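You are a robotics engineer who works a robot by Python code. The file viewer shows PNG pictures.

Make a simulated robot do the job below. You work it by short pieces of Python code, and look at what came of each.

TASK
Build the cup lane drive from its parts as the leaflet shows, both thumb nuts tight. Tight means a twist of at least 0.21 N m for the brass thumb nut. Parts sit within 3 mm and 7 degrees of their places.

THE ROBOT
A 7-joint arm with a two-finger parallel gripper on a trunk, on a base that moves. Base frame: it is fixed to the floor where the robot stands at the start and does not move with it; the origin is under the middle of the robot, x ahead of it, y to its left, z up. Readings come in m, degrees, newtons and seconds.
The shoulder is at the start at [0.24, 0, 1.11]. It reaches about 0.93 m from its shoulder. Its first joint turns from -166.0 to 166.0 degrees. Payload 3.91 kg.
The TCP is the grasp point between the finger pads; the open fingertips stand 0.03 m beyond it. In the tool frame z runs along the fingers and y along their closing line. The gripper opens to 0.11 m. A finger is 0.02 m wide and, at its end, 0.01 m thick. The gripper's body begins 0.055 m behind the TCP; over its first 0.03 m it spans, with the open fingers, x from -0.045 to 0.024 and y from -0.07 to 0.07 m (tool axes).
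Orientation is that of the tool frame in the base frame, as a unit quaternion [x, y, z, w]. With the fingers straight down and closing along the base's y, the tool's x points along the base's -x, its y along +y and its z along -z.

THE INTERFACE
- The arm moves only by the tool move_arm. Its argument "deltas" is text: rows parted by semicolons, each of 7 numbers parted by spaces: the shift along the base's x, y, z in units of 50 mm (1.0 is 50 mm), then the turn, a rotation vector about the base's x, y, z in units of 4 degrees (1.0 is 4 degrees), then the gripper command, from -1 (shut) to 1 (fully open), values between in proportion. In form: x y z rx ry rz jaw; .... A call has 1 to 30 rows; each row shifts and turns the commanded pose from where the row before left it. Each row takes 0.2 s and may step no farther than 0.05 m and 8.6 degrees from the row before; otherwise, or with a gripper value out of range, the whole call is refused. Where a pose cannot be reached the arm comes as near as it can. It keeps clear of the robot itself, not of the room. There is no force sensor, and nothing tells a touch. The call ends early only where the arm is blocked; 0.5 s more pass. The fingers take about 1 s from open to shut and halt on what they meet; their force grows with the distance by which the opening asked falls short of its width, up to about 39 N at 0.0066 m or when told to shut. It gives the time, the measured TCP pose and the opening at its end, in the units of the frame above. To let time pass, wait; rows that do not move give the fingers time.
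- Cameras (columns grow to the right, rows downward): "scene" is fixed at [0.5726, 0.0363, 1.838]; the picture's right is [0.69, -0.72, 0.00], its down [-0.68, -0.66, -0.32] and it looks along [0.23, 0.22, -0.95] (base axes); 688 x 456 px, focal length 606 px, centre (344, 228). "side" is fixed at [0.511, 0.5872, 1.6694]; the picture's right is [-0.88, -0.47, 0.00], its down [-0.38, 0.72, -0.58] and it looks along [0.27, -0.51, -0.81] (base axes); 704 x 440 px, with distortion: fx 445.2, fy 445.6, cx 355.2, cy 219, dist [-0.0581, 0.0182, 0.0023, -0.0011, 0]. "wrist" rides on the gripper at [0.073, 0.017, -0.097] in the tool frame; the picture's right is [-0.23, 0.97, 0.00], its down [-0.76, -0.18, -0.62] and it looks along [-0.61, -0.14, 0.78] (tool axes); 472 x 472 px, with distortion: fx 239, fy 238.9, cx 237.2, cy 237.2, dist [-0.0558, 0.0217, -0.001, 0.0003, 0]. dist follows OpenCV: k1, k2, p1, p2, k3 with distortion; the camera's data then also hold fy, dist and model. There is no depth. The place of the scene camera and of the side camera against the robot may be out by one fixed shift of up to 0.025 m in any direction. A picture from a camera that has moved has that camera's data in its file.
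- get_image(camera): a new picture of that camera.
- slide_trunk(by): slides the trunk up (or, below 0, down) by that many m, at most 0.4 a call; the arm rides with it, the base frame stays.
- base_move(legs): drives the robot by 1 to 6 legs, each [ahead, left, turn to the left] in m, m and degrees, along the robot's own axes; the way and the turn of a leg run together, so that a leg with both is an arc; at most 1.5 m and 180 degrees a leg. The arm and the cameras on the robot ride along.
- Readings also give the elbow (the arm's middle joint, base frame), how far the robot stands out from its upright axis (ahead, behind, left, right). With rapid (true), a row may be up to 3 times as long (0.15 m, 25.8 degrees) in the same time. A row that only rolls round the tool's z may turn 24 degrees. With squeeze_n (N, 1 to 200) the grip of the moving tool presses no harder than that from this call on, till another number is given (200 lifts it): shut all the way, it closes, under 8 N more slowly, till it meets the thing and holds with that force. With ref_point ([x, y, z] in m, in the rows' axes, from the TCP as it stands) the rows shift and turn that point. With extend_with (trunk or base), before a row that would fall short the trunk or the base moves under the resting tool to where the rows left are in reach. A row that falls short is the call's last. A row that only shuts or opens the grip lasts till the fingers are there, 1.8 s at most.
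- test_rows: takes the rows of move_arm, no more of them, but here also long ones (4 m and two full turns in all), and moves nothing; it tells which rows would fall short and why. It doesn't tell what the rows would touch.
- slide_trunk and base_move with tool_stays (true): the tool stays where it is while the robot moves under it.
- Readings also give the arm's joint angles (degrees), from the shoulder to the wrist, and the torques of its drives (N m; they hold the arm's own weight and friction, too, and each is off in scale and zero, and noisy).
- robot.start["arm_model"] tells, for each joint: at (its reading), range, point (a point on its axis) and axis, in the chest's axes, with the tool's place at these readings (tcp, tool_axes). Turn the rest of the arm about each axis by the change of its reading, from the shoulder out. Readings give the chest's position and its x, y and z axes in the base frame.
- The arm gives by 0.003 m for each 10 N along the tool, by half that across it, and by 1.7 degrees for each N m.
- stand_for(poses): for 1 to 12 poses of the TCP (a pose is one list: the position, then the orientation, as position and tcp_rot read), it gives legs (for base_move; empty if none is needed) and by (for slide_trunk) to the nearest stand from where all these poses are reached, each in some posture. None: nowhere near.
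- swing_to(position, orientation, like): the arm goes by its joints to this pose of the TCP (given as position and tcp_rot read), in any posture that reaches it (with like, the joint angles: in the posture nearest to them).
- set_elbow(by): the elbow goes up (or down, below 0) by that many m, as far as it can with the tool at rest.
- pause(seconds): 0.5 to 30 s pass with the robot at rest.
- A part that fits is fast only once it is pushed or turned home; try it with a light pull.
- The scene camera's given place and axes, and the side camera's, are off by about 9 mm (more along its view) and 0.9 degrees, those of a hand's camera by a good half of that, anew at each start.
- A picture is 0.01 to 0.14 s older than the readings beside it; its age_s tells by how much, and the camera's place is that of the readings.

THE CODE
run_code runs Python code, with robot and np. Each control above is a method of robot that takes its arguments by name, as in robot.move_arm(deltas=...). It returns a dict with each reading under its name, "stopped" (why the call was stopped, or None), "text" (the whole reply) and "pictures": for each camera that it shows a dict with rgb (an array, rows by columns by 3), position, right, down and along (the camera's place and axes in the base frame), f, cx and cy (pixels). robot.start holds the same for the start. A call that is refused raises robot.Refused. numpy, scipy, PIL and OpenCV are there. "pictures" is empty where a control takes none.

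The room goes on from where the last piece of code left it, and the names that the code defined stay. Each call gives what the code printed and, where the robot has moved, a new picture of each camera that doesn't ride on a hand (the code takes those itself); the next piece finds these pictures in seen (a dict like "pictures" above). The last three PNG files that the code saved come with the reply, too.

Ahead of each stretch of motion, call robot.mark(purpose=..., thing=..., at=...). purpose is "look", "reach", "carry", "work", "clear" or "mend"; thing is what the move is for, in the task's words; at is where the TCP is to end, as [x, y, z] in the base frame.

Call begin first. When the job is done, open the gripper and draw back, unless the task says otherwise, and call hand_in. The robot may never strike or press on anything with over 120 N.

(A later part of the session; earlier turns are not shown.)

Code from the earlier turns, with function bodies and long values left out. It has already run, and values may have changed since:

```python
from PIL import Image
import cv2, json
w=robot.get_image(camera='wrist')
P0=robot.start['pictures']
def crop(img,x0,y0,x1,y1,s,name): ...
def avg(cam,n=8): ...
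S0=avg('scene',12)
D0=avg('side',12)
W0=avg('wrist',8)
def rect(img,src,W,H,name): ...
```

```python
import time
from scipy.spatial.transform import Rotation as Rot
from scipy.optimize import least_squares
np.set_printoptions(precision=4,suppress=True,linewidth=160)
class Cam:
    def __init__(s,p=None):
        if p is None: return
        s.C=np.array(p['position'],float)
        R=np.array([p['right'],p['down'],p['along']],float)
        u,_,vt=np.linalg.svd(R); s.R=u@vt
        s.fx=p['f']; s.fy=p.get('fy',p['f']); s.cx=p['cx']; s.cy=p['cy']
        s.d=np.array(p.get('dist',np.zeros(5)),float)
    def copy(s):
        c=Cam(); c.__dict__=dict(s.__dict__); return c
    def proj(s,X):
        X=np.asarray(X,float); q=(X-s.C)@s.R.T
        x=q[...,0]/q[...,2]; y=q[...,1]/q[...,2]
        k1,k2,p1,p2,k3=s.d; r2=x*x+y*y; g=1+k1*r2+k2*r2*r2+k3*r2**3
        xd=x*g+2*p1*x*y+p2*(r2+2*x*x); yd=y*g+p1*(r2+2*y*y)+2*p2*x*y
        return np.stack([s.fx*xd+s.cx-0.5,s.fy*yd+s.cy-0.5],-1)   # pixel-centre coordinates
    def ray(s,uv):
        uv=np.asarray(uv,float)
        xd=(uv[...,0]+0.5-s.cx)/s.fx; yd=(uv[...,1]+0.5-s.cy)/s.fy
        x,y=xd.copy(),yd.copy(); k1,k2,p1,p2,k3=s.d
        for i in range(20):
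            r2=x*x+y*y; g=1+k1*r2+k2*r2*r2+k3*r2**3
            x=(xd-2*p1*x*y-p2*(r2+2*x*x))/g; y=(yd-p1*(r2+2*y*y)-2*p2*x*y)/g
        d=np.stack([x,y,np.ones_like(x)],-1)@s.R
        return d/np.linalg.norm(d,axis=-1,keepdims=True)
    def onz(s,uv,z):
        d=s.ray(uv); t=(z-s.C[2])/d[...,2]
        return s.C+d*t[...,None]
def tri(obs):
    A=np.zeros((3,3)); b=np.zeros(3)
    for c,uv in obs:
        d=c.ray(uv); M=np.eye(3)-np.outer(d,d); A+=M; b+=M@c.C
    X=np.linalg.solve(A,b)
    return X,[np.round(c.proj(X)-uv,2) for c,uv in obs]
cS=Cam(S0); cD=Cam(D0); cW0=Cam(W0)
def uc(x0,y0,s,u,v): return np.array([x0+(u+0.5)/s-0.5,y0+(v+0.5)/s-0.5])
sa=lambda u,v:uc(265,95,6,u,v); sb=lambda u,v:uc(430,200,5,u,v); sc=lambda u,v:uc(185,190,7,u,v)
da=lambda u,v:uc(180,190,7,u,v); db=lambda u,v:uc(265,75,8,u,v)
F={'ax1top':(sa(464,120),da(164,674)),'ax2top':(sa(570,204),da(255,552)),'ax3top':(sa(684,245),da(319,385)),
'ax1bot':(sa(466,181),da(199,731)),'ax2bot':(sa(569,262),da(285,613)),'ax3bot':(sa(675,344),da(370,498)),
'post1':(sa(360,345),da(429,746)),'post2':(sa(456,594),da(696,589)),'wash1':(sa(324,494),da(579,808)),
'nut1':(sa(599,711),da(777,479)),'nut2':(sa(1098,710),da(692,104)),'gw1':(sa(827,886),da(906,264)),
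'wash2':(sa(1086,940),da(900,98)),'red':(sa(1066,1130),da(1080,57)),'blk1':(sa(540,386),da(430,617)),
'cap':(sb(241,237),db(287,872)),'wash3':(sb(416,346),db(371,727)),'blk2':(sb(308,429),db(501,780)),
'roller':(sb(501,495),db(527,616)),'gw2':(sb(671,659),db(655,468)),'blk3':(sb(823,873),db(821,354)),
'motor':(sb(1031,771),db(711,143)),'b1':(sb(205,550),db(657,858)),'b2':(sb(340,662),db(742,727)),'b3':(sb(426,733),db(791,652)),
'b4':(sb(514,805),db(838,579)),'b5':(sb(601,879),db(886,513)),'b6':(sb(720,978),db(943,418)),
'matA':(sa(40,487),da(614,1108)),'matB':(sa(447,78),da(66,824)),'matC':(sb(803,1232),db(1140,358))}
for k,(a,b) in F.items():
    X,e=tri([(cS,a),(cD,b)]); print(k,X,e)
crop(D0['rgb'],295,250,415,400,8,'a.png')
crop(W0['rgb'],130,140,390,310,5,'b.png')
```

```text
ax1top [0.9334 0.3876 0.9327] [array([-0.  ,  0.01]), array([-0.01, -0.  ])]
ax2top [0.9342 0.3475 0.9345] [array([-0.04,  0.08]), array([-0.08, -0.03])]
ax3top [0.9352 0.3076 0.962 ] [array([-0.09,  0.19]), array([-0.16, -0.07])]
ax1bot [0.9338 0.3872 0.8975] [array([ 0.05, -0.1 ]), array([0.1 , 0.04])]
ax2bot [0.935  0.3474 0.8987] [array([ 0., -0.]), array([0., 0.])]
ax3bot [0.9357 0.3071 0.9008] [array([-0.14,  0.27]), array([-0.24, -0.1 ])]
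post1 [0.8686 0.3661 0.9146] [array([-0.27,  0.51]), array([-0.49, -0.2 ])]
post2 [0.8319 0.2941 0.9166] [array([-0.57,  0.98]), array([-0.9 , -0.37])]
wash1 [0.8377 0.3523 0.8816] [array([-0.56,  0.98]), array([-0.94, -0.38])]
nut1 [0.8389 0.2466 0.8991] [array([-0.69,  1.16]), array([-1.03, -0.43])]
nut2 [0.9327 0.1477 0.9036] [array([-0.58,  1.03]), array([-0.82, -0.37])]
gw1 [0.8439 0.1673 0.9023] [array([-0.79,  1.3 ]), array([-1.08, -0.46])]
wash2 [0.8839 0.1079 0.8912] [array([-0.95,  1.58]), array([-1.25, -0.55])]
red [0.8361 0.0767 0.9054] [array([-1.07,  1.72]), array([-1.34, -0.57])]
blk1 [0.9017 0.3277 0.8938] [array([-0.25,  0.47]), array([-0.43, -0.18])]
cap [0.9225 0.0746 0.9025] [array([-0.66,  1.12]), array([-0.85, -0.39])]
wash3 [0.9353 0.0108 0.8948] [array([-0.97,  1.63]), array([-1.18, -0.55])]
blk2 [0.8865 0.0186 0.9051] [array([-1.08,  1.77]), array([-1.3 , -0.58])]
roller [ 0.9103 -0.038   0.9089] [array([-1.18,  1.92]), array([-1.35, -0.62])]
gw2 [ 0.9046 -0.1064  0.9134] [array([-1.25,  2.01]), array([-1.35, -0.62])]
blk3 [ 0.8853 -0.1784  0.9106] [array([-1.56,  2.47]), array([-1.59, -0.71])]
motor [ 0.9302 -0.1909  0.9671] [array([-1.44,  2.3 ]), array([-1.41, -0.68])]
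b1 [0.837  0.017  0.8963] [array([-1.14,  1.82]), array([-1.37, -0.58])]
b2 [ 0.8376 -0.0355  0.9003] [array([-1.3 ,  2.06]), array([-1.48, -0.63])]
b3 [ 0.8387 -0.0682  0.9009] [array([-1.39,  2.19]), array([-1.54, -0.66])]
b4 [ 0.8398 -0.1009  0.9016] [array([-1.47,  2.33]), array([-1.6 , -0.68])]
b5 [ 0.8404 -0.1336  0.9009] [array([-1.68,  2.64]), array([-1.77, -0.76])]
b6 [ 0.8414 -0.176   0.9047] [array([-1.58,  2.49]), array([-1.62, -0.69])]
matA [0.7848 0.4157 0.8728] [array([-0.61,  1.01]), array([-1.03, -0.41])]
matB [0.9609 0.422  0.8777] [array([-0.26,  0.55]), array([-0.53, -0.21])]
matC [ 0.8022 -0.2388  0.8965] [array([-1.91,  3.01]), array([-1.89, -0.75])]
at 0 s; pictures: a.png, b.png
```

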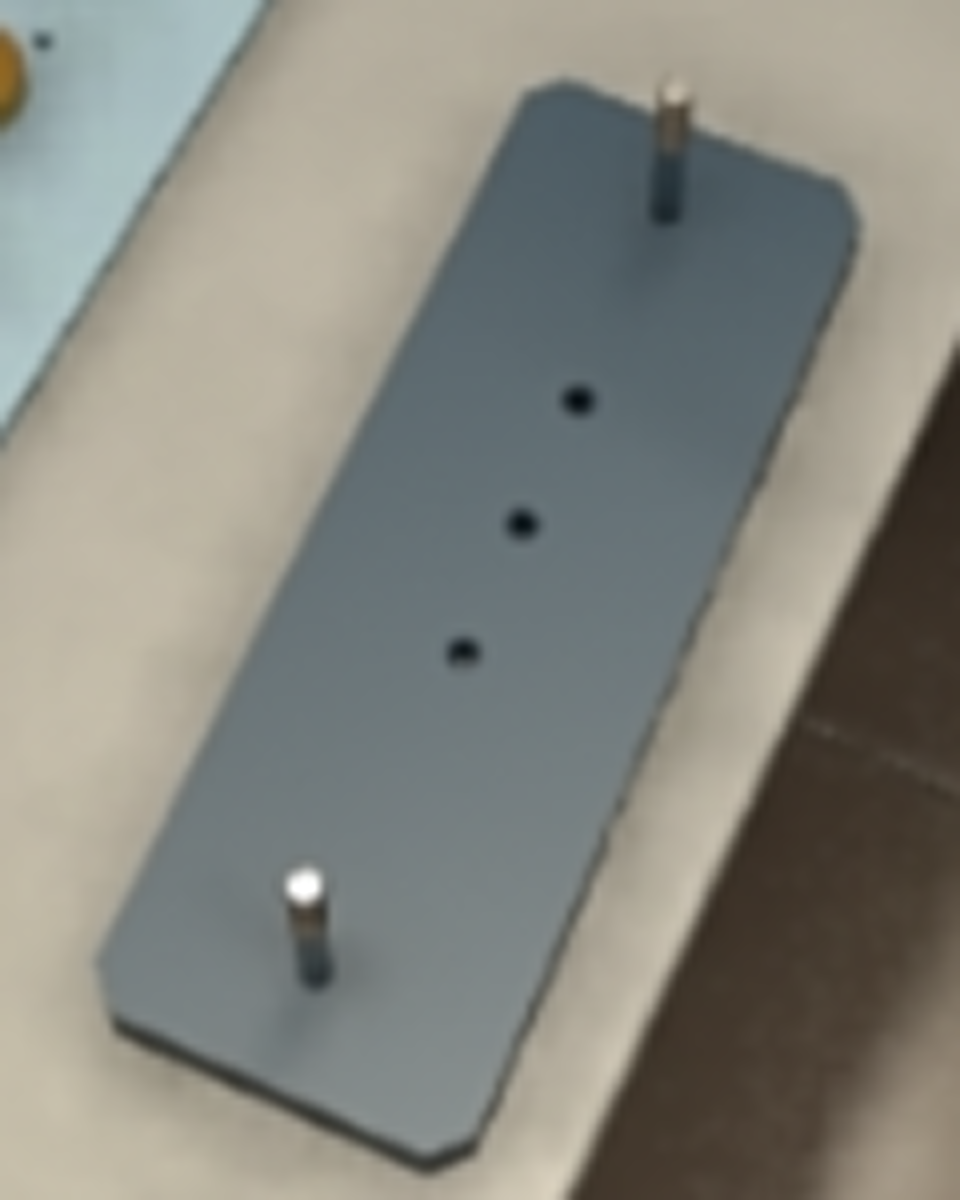

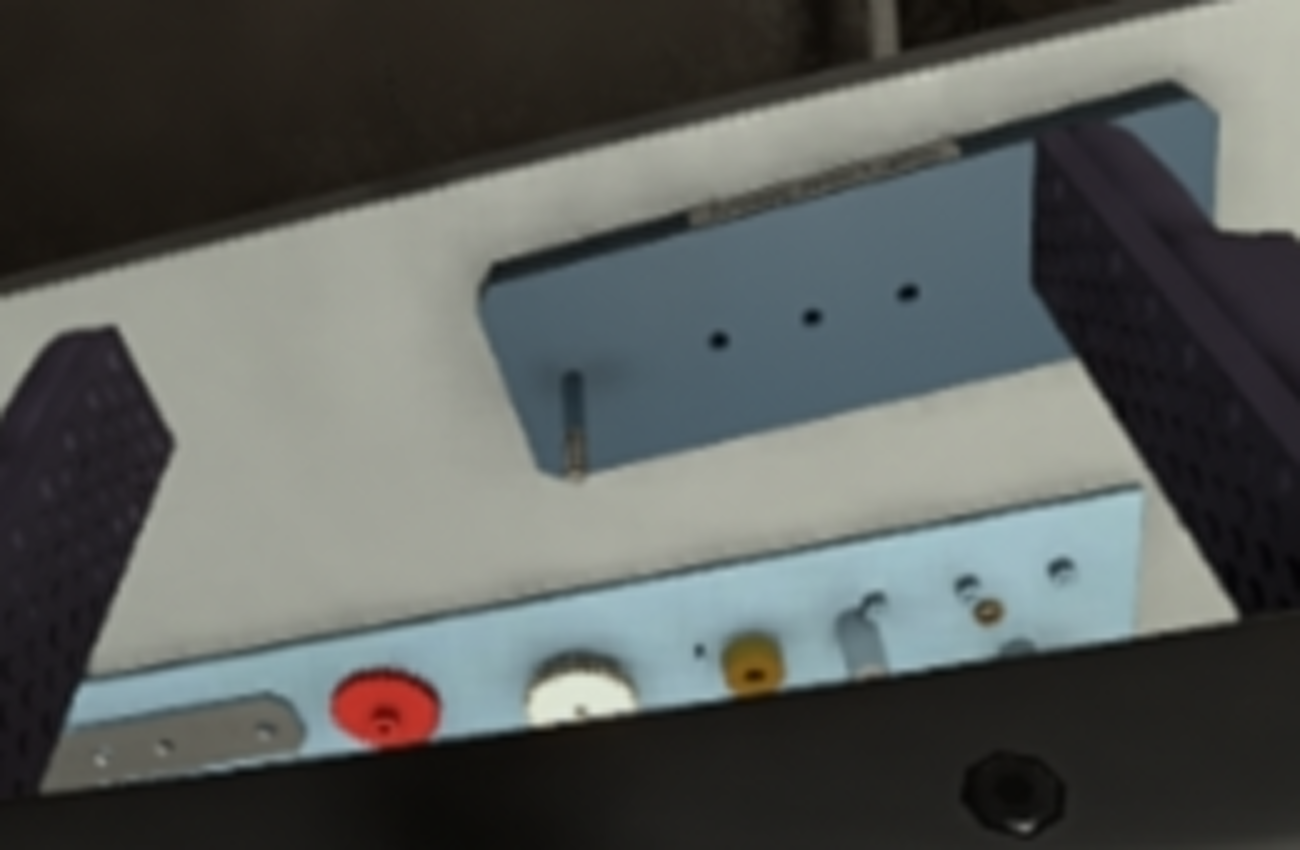

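```python
dc=lambda u,v:uc(295,250,8,u,v); wb=lambda u,v:uc(130,140,5,u,v)
OB={k:{'S':a,'D':b} for k,(a,b) in F.items()}
OB.update({'h1':{'S':sc(507,490),'D':dc(463,652),'W':wb(908,293)},'h2':{'S':sc(616,579),'D':dc(521,524),'W':wb(812,317)},'h3':{'S':sc(725,668),'D':dc(578,400),'W':wb(719,341)},
's1top':{'S':sc(210,210),'D':dc(304,885)},'s2top':{'S':sc(888,762),'D':dc(674,93),'W':wb(576,477)},
's1bot':{'S':sc(263,291),'D':dc(316,975)},'s2bot':{'S':sc(905,818),'D':dc(666,213),'W':wb(572,377)}})
OB['wash1']['W']=wb(988,611); OB['nut1']['W']=wb(754,675); OB['gw1']['W']=wb(581,711); OB['red']['W']=wb(383,727); OB['b1']['W']=wb(265,731); OB['b2']['W']=wb(164,745); OB['matA']['W']=wb(1141,487)
names=list(OB)
cams0={'S':cS,'D':cD,'W':cW0}
def pert(c,p):
    o=c.copy(); o.C=c.C+p[:3]; o.R=c.R@Rot.from_rotvec(p[3:6]).as_matrix().T; return o
X0=np.array([tri([(cams0[c],uv) for c,uv in OB[k].items()])[0] for k in names])
def unpack(p):
    sh=p[18:21]
    cams={'S':pert(cS,p[0:6]+np.r_[sh,0,0,0]),'D':pert(cD,p[6:12]+np.r_[sh,0,0,0]),'W':pert(cW0,p[12:18])}
    return cams,dict(zip(names,p[21:].reshape(-1,3)))
def res(p):
    cams,X=unpack(p); r=[]
    for k in names:
        for c,uv in OB[k].items(): r+=list((cams[c].proj(X[k])-uv)/0.25)
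    r+=list(p[0:3]/0.007)+list(p[3:6]/0.011)+list(p[6:9]/0.007)+list(p[9:12]/0.011)+list(p[12:15]/0.003)+list(p[15:18]/0.006)+list(p[18:21]/0.012)
    for g in [['matA','matB','matC'],['b1','b2','b3','b4','b5','b6'],['h1','h2','h3','s1bot','s2bot'],['wash1','wash2','wash3'],['blk1','blk2','blk3'],['nut1','nut2'],['post1','post2'],['s1top','s2top'],['ax1top','ax2top'],['ax1bot','ax2bot','ax3bot'],['gw1','gw2']]:
        z=np.array([X[k][2] for k in g]); r+=list((z-z.mean())/0.0004)
    for a in ['ax1','ax2','ax3','s1','s2']: r+=list((X[a+'top']-X[a+'bot'])[:2]/0.0005)
    return np.array(r)
sol=least_squares(res,np.r_[np.zeros(21),X0.ravel()],loss='soft_l1',x_scale='jac')
cams,XP=unpack(sol.x); print(sol.x[:21].reshape(-1,3),sol.cost)
for k in names: print(k,XP[k],np.round(np.concatenate([cams[c].proj(XP[k])-uv for c,uv in OB[k].items()]),2))
cSa,cDa=cams['S'],cams['D']
for k in ['position','tcp_rot','joint angles','joint torques','finger_gap']: print(k,robot.start[k])
```

```text
[[-0.0021  0.0002  0.0049]
 [ 0.007   0.008  -0.0071]
 [ 0.0039  0.0002 -0.0128]
 [ 0.0041  0.0016  0.0006]
 [-0.0003 -0.0001  0.0004]
 [-0.0034 -0.0055  0.0031]
 [ 0.0044  0.0011 -0.0072]] 21.512445447262856
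ax1top [0.9337 0.3952 0.9233] [ 0.04 -0.02  0.05 -0.02]
ax2top [0.935  0.3554 0.9233] [ 0.1  -0.08  0.09  0.05]
ax3top [0.9367 0.3154 0.9493] [ 0.04 -0.01  0.06 -0.01]
ax1bot [0.9337 0.3951 0.8886] [ 0.06 -0.33  0.25  0.15]
ax2bot [0.9351 0.3553 0.8886] [ 0.03 -0.29  0.39  0.08]
ax3bot [0.9367 0.3152 0.8886] [ 0.05 -0.18  0.14  0.13]
post1 [0.8688 0.3743 0.906 ] [-0.01  0.03 -0.03 -0.  ]
post2 [0.8327 0.3027 0.906 ] [-0.04  0.05 -0.06 -0.03]
wash1 [0.8379 0.3608 0.873 ] [-0.05  0.26 -0.23  0.03 -0.02  0.07]
nut1 [0.8401 0.2552 0.8866] [ 0.02  0.07 -0.09 -0.03  0.04 -0.09]
nut2 [0.9352 0.1551 0.8865] [-0.06 -0.03  0.01 -0.1 ]
gw1 [0.8455 0.1756 0.8875] [-0.03 -0.13  0.05 -0.12 -0.04 -0.13]
wash2 [0.8865 0.1153 0.873 ] [-0.06  0.13 -0.22 -0.07]
red [0.8385 0.0838 0.8865] [0.03 0.08 0.   0.04 0.09 0.07]
blk1 [0.9022 0.3359 0.8834] [ 0.02 -0.06  0.07  0.02]
cap [0.9256 0.0811 0.8826] [ 0.06 -0.13  0.21  0.07]
wash3 [0.9391 0.0163 0.8729] [-0.07  0.06 -0.1  -0.11]
blk2 [0.89   0.0244 0.8834] [-0.01  0.08 -0.11  0.02]
roller [ 0.9146 -0.0335  0.8853] [-0.05  0.09 -0.16 -0.06]
gw2 [ 0.9092 -0.1035  0.8876] [ 0.02 -0.01  0.02  0.05]
blk3 [ 0.89   -0.1772  0.8833] [-0.03  0.01 -0.03 -0.07]
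motor [ 0.9368 -0.1913  0.9383] [-0.03  0.05 -0.1  -0.04]
b1 [0.8393 0.0233 0.8768] [ 0.02 -0.12  0.19 -0.2   0.1  -0.17]
b2 [ 0.8409 -0.0303  0.8768] [-0.01  0.01  0.    0.29 -0.11  0.42]
b3 [ 0.8421 -0.0638  0.8769] [0.06 0.01 0.   0.13]
b4 [ 0.8434 -0.0973  0.8769] [ 0.03 -0.    0.01  0.06]
b5 [ 0.8439 -0.1303  0.8767] [-0.1   0.03 -0.07 -0.32]
b6 [ 0.8455 -0.1746  0.8769] [ 0.09 -0.04  0.09  0.22]
matA [0.7844 0.4237 0.8682] [-0.05  0.31 -0.1   0.01  0.05  0.2 ]
matB [0.961  0.4295 0.8683] [-0.05  0.65 -0.55 -0.05]
matC [ 0.8056 -0.2385  0.8683] [ 0.04 -0.05  0.1   0.06]
h1 [0.662  0.329  0.8818] [ 0.05  0.06 -0.11  0.08 -0.04 -0.05]
h2 [0.6646 0.2955 0.8816] [-0.04 -0.06  0.02 -0.02 -0.04 -0.01]
h3 [0.6671 0.2621 0.8817] [-0.   -0.05 -0.04  0.05 -0.11 -0.04]
s1top [0.6561 0.4066 0.9403] [0.06 0.02 0.   0.15]
s2top [0.6709 0.2081 0.9401] [ 0.03  0.03  0.21 -0.16  0.12 -0.  ]
s1bot [0.656  0.4067 0.8816] [-0.09  0.06 -0.08 -0.17]
s2bot [0.6708 0.2079 0.8816] [-0.11 -0.22 -0.   -0.11 -0.04 -0.03]
position [0.5048, 0.2331, 1.1471]
tcp_rot [0.0, 1.0, 0.0, -0.001]
joint angles [26.1, 112.8, -62.3, 118.8, -56.2, 100.9, -78.4]
joint torques [0.45, 10.55, 7.24, -4.16, 0.04, -0.03, -0.05]
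finger_gap 0.11
at 0 s; pictures: none, as the robot has not moved
```

```python
def ortho(img,cam,xr,yr,z,res=0.0005,name=None,grid=0.02):
    xs=np.arange(xr[1],xr[0],-res); ys=np.arange(yr[1],yr[0],-res)
    Y,X=np.meshgrid(ys,xs); uv=cam.proj(np.stack([X,Y,np.full_like(X,z)],-1)).astype(np.float32)
    o=cv2.remap(img,uv[...,0],uv[...,1],cv2.INTER_CUBIC)
    o=np.ascontiguousarray(o)
    if grid:
        for x in np.arange(np.ceil(xr[0]/grid)*grid,xr[1],grid):
            r=int(round((xr[1]-x)/res)); cv2.line(o,(0,r),(8,r),(255,0,0),1); cv2.putText(o,'%.3f'%x,(10,r+4),0,0.35,(255,0,0),1)
        for y in np.arange(np.ceil(yr[0]/grid)*grid,yr[1],grid):
            c=int(round((yr[1]-y)/res)); cv2.line(o,(c,0),(c,8),(255,0,0),1); cv2.putText(o,'%.2f'%y,(c-14,20),0,0.35,(255,0,0),1)
    if name: Image.fromarray(o).save(name)
    return o
ortho(S0['rgb'],cSa,(0.56,1.08),(-0.28,0.5),0.882,0.0005,'a.png')
# leaflet corners
for a,b in [((401.5,135.5),uc(95,10,5,585,1218)),((596,291),uc(95,10,5,1098,580))]:
    print(tri([(cSa,np.array(a)),(cDa,np.array(b))]))
def Rq(yaw): return Rot.from_euler('z',yaw,degrees=True)*Rot.from_quat([0,1,0,0])
poses=[]
for p,yw in [((0.934,0.395,0.93),0),((0.934,0.395,1.0),0),((0.937,-0.191,0.93),0),((0.937,-0.191,1.02),0),((0.656,0.407,0.92),0),((0.67,0.208,0.92),0),((0.84,-0.07,0.9),90),((0.84,-0.07,0.9),-90),((0.66,0.3,0.92),90),((0.66,0.3,0.92),-90)]:
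    poses.append(list(p)+list(Rq(yw).as_quat()))
print(robot.stand_for(poses=poses)['text'])
```

```text
(array([0.9992, 0.3123, 0.8643]), [array([ 0.03, -0.07]), array([0.06, 0.03])])
(array([ 1.0027, -0.1042,  0.8712]), [array([-0.04,  0.08]), array([-0.05, -0.02])])
legs: [[0.225, 0.0, 0.0]]
by: 0.0
at 0 s; pictures: scene, side, a.png
```

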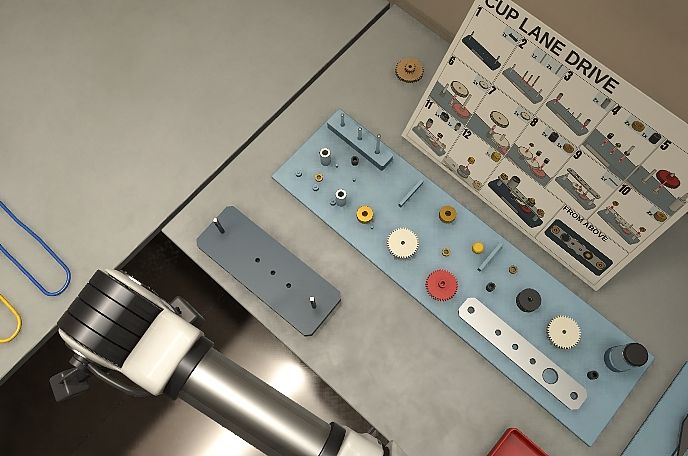

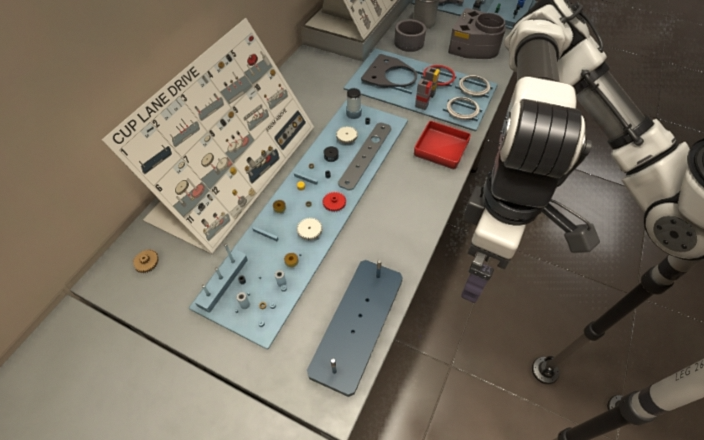

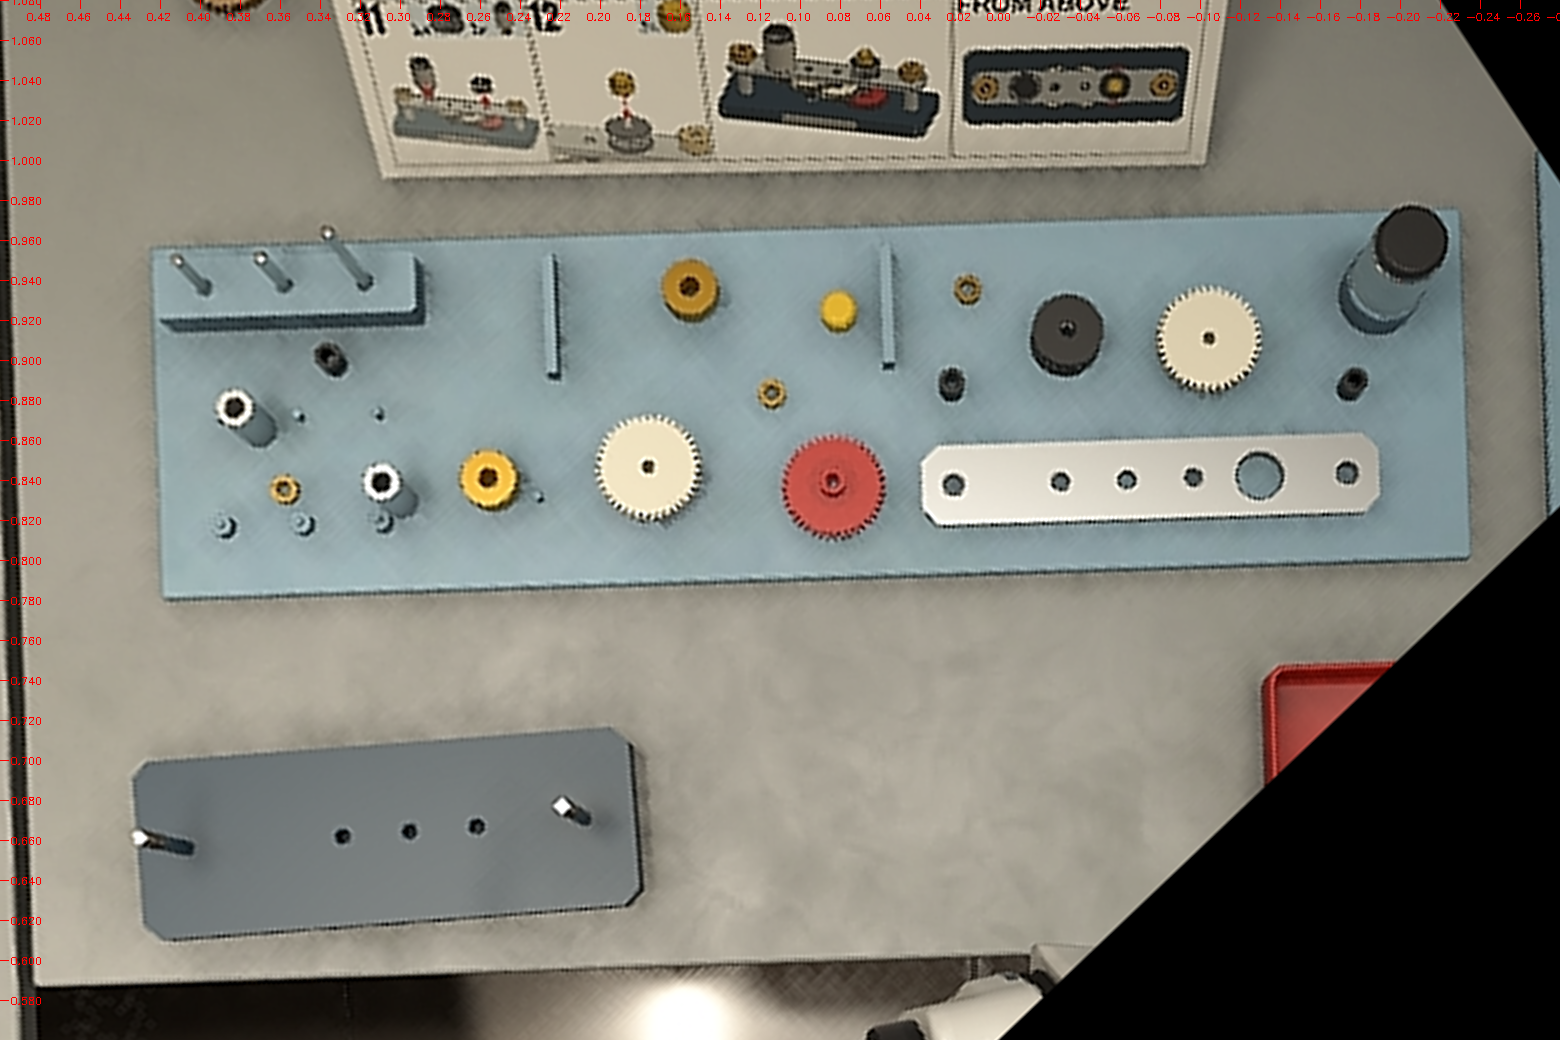

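```python
AM=robot.start['arm_model']
q0=np.radians(AM['at']); PT=np.array(AM['point']); AX=np.array(AM['axis']); AX/=np.linalg.norm(AX,axis=1)[:,None]
RNG=np.radians(AM['range']); T0=np.array(AM['tcp']); R0=np.array(AM['tool_axes']).T
def fk(q):
    R=np.eye(3); t=np.zeros(3); pts=[]; axs=[]
    for i in range(7):
        pts.append(R@PT[i]+t); axs.append(R@AX[i])
        Ri=Rot.from_rotvec(AX[i]*(q[i]-q0[i])).as_matrix()
        t=t+R@(PT[i]-Ri@PT[i]); R=R@Ri
    return R@T0+t,R@R0,np.array(pts),np.array(axs)
def jac(q):
    p,R,pts,axs=fk(q)
    return np.vstack([np.cross(axs,p-pts).T,axs.T])
def ik(p,R,chest,qi):
    def f(q):
        a,b,_,_=fk(q)
        return np.r_[(a+chest-p)*100,Rot.from_matrix(b@R.T).as_rotvec()*30,(q-qi)*0.03]
    s=least_squares(f,np.clip(qi,RNG[:,0]+1e-3,RNG[:,1]-1e-3),bounds=(RNG[:,0],RNG[:,1]))
    return s.x,np.linalg.norm(s.fun[:6])
print(np.linalg.norm(PT[3]-PT[1]),np.linalg.norm(PT[5]-PT[3]),np.linalg.norm(PT[5]-PT[1]))
tests=[((0.934,0.395,0.93),0),((0.934,0.395,1.0),0),((0.937,-0.191,0.93),0),((0.937,-0.191,1.02),0),((0.656,0.407,0.92),0),((0.67,0.208,0.92),0),((0.84,-0.07,0.9),90),((0.84,-0.07,0.9),-90),((0.66,0.3,0.92),90),((0.66,0.3,0.92),-90)]
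for st in [(0.18,0.08,0.0),(0.18,0.08,0.05)]:
    ch=np.array([0.14,0,1.11])+st; print(st)
    for p,yw in tests:
        q,e=ik(np.array(p),Rq(yw).as_matrix(),ch,q0); _,_,pts,_=fk(q)
        print(p,yw,np.round(np.degrees(q)),round(e,3),np.round(pts[3]+ch,2),round(np.linalg.norm(pts[5]-pts[1]),3))
```

```text
0.3617379161768918 0.361680010506525 0.4274408848016296
(0.18, 0.08, 0.0)
(0.934, 0.395, 0.93) 0 [   8.   95.  -92.   78.  -85.   89. -110.] 0.0 [0.78 0.07 1.14] 0.603
(0.934, 0.395, 1.0) 0 [   7.  100.  -88.   76.  -81.   94. -110.] 0.0 [0.78 0.07 1.17] 0.61
(0.937, -0.191, 0.93) 0 [  69.   95.  -91.   83.  -85.   89. -166.] 0.0 [ 0.58 -0.24  1.14] 0.584
(0.937, -0.191, 1.02) 0 [  69.   99.  -83.   81.  -82.   98. -167.] 0.0 [ 0.58 -0.24  1.17] 0.595
(0.656, 0.407, 0.92) 0 [  8.  97. -91. 123. -85.  85. -64.] 0.0 [0.78 0.07 1.15] 0.404
(0.67, 0.208, 0.92) 0 [ 46.  97. -89. 145. -85.  85. -81.] 0.0 [ 0.69 -0.15  1.16] 0.281
(0.84, -0.07, 0.9) 90 [  60.  124. -133.  134. -124.   37. -172.] 15.827 [ 0.6  -0.18  1.29] 0.347
(0.84, -0.07, 0.9) -90 [ 77.  98. -96. 115. -85.  82. -52.] 0.0 [ 0.54 -0.26  1.16] 0.446
(0.66, 0.3, 0.92) 90 [  26.   95.  -89.  138.  -86.   87. -159.] 0.0 [ 0.76 -0.05  1.14] 0.326
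(0.66, 0.3, 0.92) -90 [ 26. 103. -92. 138. -83.  79.  20.] 0.0 [ 0.75 -0.04  1.19] 0.326
(0.18, 0.08, 0.05)
(0.934, 0.395, 0.93) 0 [   7.   91.  -95.   78.  -88.   85. -109.] 0.0 [0.78 0.07 1.17] 0.603
(0.934, 0.395, 1.0) 0 [   8.   96.  -91.   78.  -84.   90. -110.] 0.0 [0.78 0.07 1.2 ] 0.605
(0.937, -0.191, 0.93) 0 [  69.   92.  -96.   83.  -87.   84. -166.] 0.0 [ 0.58 -0.24  1.17] 0.584
(0.937, -0.191, 1.02) 0 [  69.   96.  -88.   83.  -84.   93. -166.] 0.0 [ 0.58 -0.24  1.2 ] 0.587
(0.656, 0.407, 0.92) 0 [  7.  92. -97. 123. -92.  83. -64.] 0.0 [0.78 0.07 1.17] 0.405
(0.67, 0.208, 0.92) 0 [ 45.  95. -99. 145. -95.  81. -79.] 0.0 [ 0.7  -0.15  1.19] 0.283
(0.84, -0.07, 0.9) 90 [  50.  124. -147.  127. -127.   25. -172.] 12.867 [ 0.64 -0.15  1.34] 0.383
(0.84, -0.07, 0.9) -90 [  76.   95. -102.  114.  -90.   77.  -52.] 0.0 [ 0.54 -0.26  1.18] 0.449
(0.66, 0.3, 0.92) 90 [  25.   95.  -99.  137.  -93.   80. -158.] 0.0 [ 0.76 -0.04  1.19] 0.328
(0.66, 0.3, 0.92) -90 [ 26.  90. -97. 137. -95.  85.  22.] 0.0 [ 0.76 -0.05  1.16] 0.327
at 0 s; pictures: none, as the robot has not moved
```

```python
import pickle,os
LOG=[]   # wrist views
def show(r,keys=('clock','position','tcp_rot','finger_gap','joint angles','joint torques','stopped')):
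    print({k:r.get(k) for k in keys})
def snap(tag,r=None,n=6):
    p=avg('wrist',n); p['tag']=tag
    if r is not None:
        p['tcp']=np.array(r['position']); p['quat']=np.array(r['tcp_rot']); p['gap']=r['finger_gap']; p['q']=np.array(r['joint angles']); p['tau']=np.array(r['joint torques'])
    if 'CMD' in globals(): p['cmd']=(CMD['p'].copy(),CMD['R'].as_quat())
    LOG.append(p); return p
def big(p,name,s=2.5,box=None):
    if box is None: box=(0,0,p['rgb'].shape[1],p['rgb'].shape[0])
    crop(p['rgb'],*box,s,name)
robot.mark(purpose='reach',thing='short axle',at=[0.655,0.293,1.147])
r=robot.base_move(legs=[[0.15,0.06,0]])
print(r['text'])
w=snap('after base',r); big(w,'a.png')
print({a:b for a,b in w.items() if a not in('rgb','f32')})
```

```text
clock: 1.7
position: [0.6546, 0.2914, 1.1473]
tcp_rot: [0.001, 1.0, 0.0, -0.001]
finger_gap: 0.11
joint angles: [26.1, 112.8, -62.3, 118.8, -56.3, 100.9, -78.4]
joint torques: [0.44, 10.6, 7.17, -4.33, 0.06, 0.0, -0.08]
elbow: [0.6954, -0.058, 1.266]
trunk travel left (down, up): [-0.625, 0.057]
robot x, y, heading: [0.1479, 0.0603, -0.0]
stands out: [0.618, 0.34, 0.34, 0.34]
chest position: [0.2899, 0.0596, 1.1092]
chest axes: [[1.0, -0.0016, -0.0005], [0.0016, 1.0, -0.0002], [0.0005, 0.0002, 1.0]]
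{'position': array([0.5796, 0.31  , 1.2455]), 'right': array([ 0.2297,  0.9733, -0.    ]), 'down': array([ 0.7616, -0.1798,  0.6227]), 'along': array([ 0.6059, -0.143 , -0.7825]), 'f': 239.0, 'cx': 237.2, 'cy': 237.2, 'fy': 238.9, 'dist': array([-0.0558,  0.0217, -0.001 ,  0.0003,  0.    ]), 'model': 'radial', 'age_s': 0.023, 'tag': 'after base', 'tcp': array([0.6546, 0.2914, 1.1473]), 'quat': array([ 0.001,  1.   ,  0.   , -0.001]), 'gap': 0.11, 'q': array([ 26.1, 112.8, -62.3, 118.8, -56.3, 100.9, -78.4]), 'tau': array([ 0.44, 10.6 ,  7.17, -4.33,  0.06,  0.  , -0.08])}
at 2 s; pictures: scene, side, a.png
```

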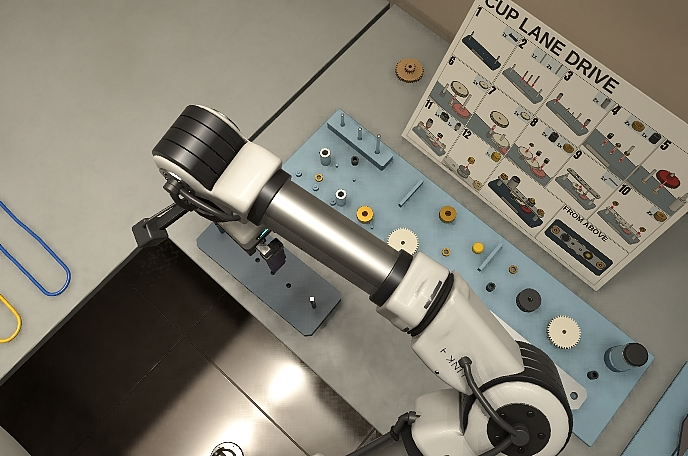

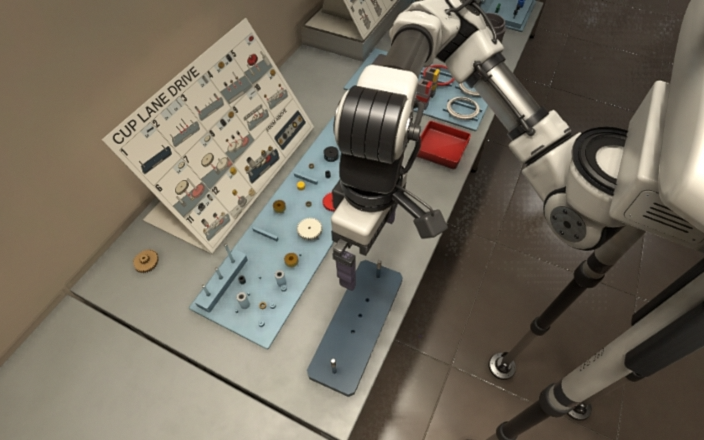

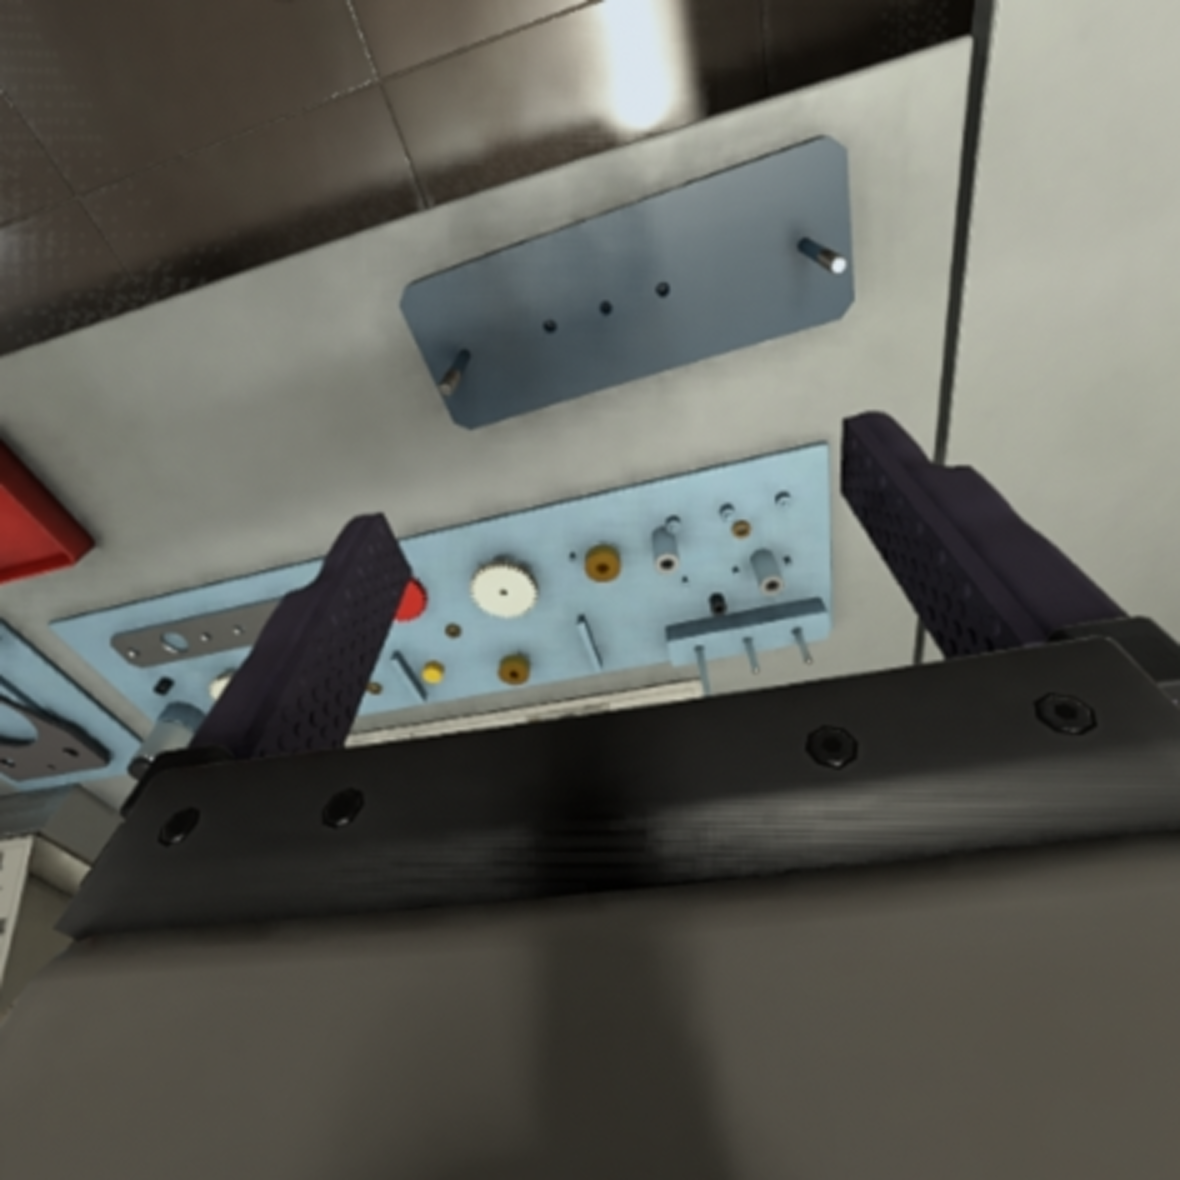

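```python
CMD={'p':np.array([0.6546,0.2925,1.1471]),'R':Rot.from_quat([0.0008,1,0,-0.0008]),'g':0.11}
LAST={'r':r}
def g2c(g): return float(np.clip(g/0.055-1,-1,1))
def send(ps,Rs,gs,**kw):
    # absolute poses -> rows
    out=None
    for i0 in range(0,len(ps),30):
        rows=[]; p=CMD['p'].copy(); R=CMD['R']
        for pp,RR,g in zip(ps[i0:i0+30],Rs[i0:i0+30],gs[i0:i0+30]):
            d=np.round((pp-p)/0.05,5); rv=np.round(np.degrees((RR*R.inv()).as_rotvec())/4,5)
            rows.append(' '.join('%.5f'%v for v in list(d)+list(rv)+[g2c(g)]))
            p=p+d*0.05; R=Rot.from_rotvec(np.radians(rv*4))*R
        out=robot.move_arm(deltas='; '.join(rows),**kw)
        CMD['p']=p; CMD['R']=R; CMD['g']=g; LAST['r']=out
        if out['stopped']: print('STOPPED',out['stopped']); print(out['text']); break
    return out
def plan(wps,R1=None,g1=None,v=0.2,wmax=7.0,blend=0.03,gspan=(0,1),rspan=(0,1),rv=None,nmin=2):
    # polyline through wps with rounded corners, eased at both ends
    P=[CMD['p'].copy()]+[np.array(w,float) for w in wps]
    pts=[P[0]]
    for i in range(1,len(P)-1):
        a,b,c=P[i-1],P[i],P[i+1]; la=np.linalg.norm(b-a); lc=np.linalg.norm(c-b)
        bl=blend[i-1] if isinstance(blend,(list,tuple)) else blend
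        da_=min(bl,la*0.5); dc_=min(bl,lc*0.5)
        A=b+(a-b)/max(la,1e-9)*da_; C=b+(c-b)/max(lc,1e-9)*dc_
        for t in np.linspace(0,1,12): pts.append((1-t)**2*A+2*t*(1-t)*b+t*t*C)
    pts.append(P[-1]); pts=np.array(pts)
    s=np.r_[0,np.cumsum(np.linalg.norm(np.diff(pts,axis=0),axis=1))]; L=s[-1]
    R0_=CMD['R']; R1=R0_ if R1 is None else R1
    if rv is None: rv=(R1*R0_.inv()).as_rotvec()
    ang=np.degrees(np.linalg.norm(rv))
    g0=CMD['g']; g1=g0 if g1 is None else g1
    n=int(max(nmin,np.ceil(L/(v*0.2)*1.35),np.ceil(ang/wmax*1.35/(rspan[1]-rspan[0]))))
    t=np.arange(1,n+1)/n; a=0.25
    u=np.where(t<a,t*t/(2*a),np.where(t>1-a,1-a-(1-t)**2/(2*a),t-a/2))/(1-a)
    ps=[np.array([np.interp(x*L,s,pts[:,k]) for k in range(3)]) for x in u]
    fr=lambda x,sp:float(np.clip((x-sp[0])/(sp[1]-sp[0]),0,1))
    Rs=[Rot.from_rotvec(rv*fr(x,rspan))*R0_ for x in u]
    gs=[g0+(g1-g0)*fr(x,gspan) for x in u]
    return ps,Rs,gs
def rep(r):
    e=np.array(r['position'])-CMD['p']; er=np.degrees((Rot.from_quat(r['tcp_rot'])*CMD['R'].inv()).as_rotvec())
    print('t',r['clock'],'cmd',CMD['p'],'err mm',np.round(e*1000,1),'rot',np.round(er,2),'gap',r['finger_gap'],'q',r['joint angles'],'tau',r['joint torques'],'chest',r['chest position'])
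def go(wps,R1=None,g1=None,kw={},**k):
    r=send(*plan(wps,R1,g1,**k),**kw); rep(r); return r
robot.mark(purpose='reach',thing='short axle',at=[0.934,0.395,0.935])
r=go([[0.77,0.335,1.07]],Rq(0)); w1=snap('way1',r); big(w1,'a.png')
r=go([[0.88,0.375,1.01]]); w2=snap('way2',r); big(w2,'b.png')
for w in LOG: print(w['position']-w['tcp'],w['right'],w['along'],w['quat'])
```

```text
t 3.3 cmd [0.77  0.335 1.07 ] err mm [-2.  -0.8  0.2] rot [-0.    0.23 -0.11] gap 0.11 q [18.9, 106.0, -77.6, 104.5, -71.2, 97.5, -91.4] tau [0.86, 14.05, 8.98, -2.38, -0.05, -0.12, -0.01] chest [0.29, 0.0596, 1.1093]
t 4.8 cmd [0.88  0.375 1.01 ] err mm [-1.6 -1.2  0.7] rot [-0.    0.23 -0.11] gap 0.11 q [8.3, 100.7, -86.7, 81.1, -79.9, 94.8, -106.5] tau [0.83, 17.49, 9.03, -1.43, -0.04, -0.12, -0.02] chest [0.29, 0.0597, 1.1093]
[-0.075   0.0186  0.0982] [ 0.2297  0.9733 -0.    ] [ 0.6059 -0.143  -0.7825] [ 0.001  1.     0.    -0.001]
[-0.0742  0.0181  0.0974] [0.2282 0.9736 0.0005] [ 0.6052 -0.1414 -0.7834] [ 0.001  1.     0.    -0.002]
[-0.0736  0.0198  0.0976] [ 0.2282  0.9736 -0.    ] [ 0.6054 -0.1419 -0.7832] [ 0.001  1.     0.    -0.002]
at 5 s; pictures: scene, side, a.png, b.png
```

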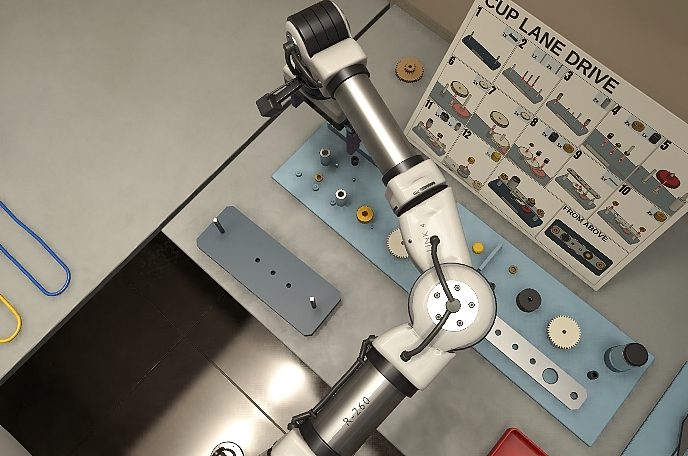

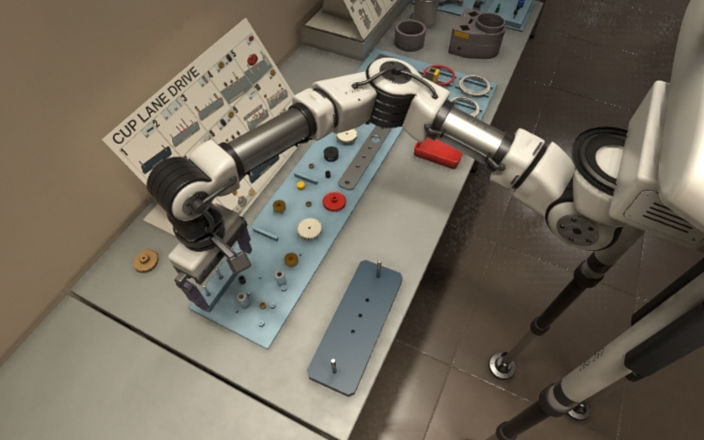

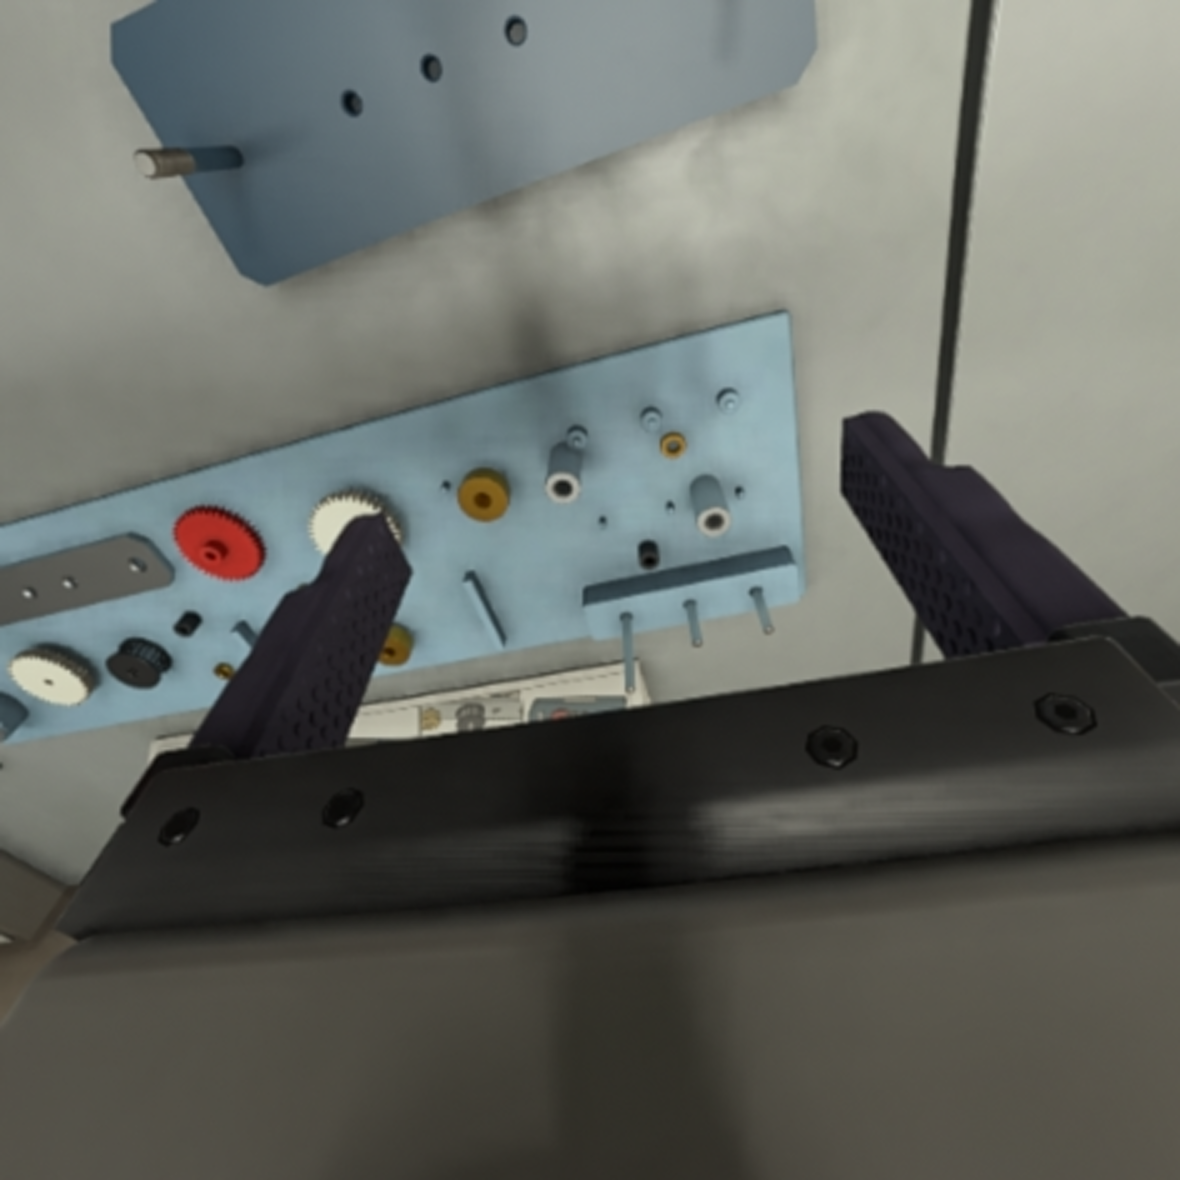

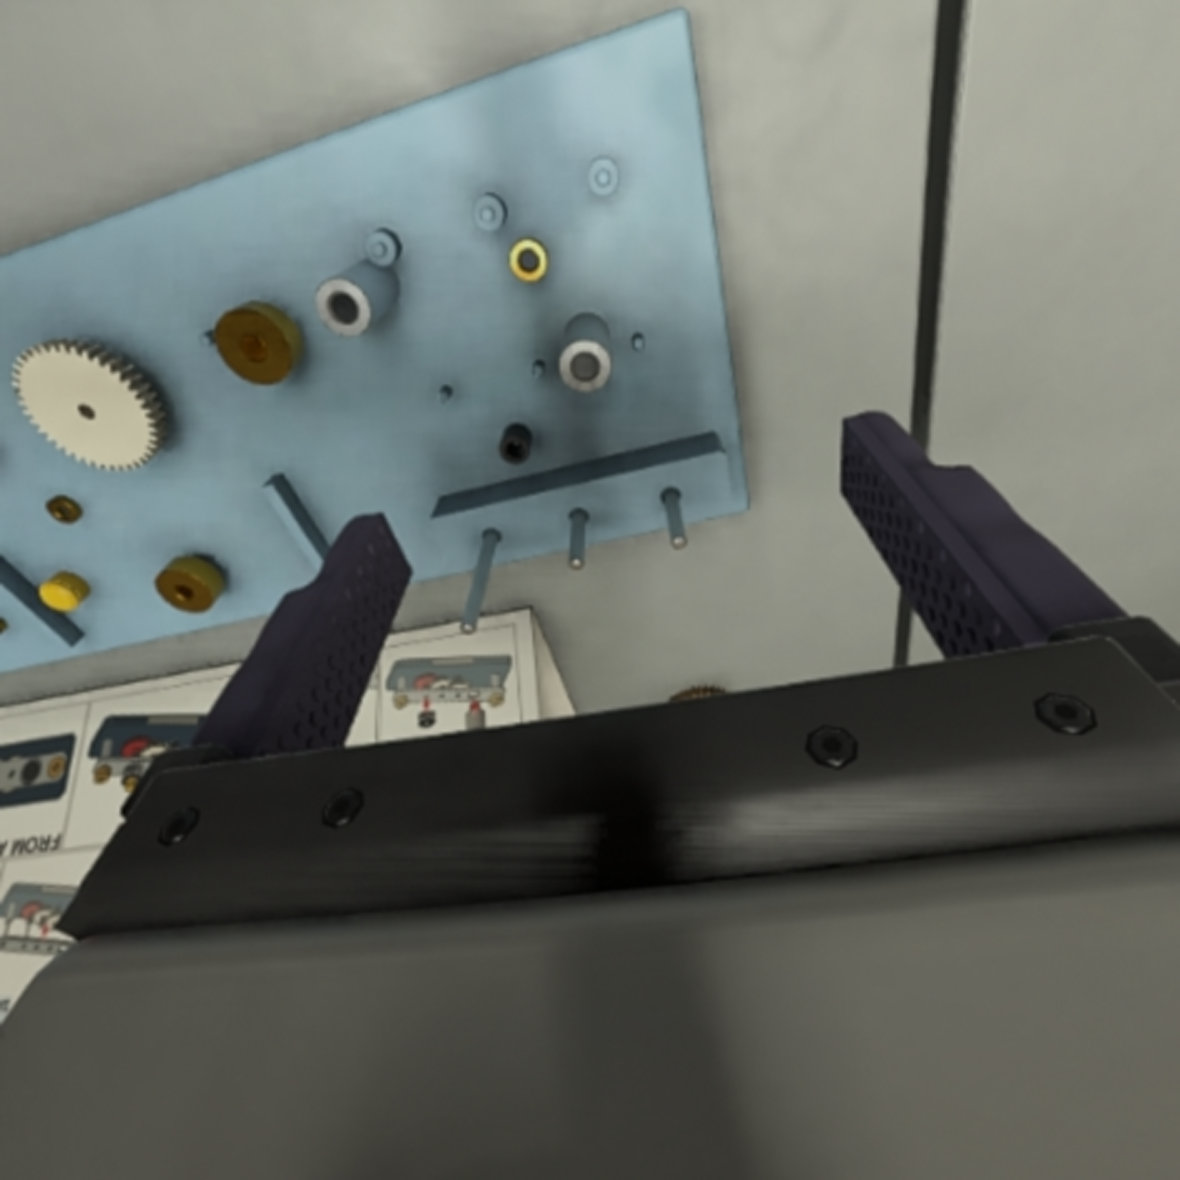

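```python
big(w2,'a.png',7,(110,55,310,265))
big(w2,'b.png',9,(0,105,135,265))
big(w1,'c.png',10,(0,185,130,305))
```

```text
at 5 s; pictures: a.png, b.png, c.png
```

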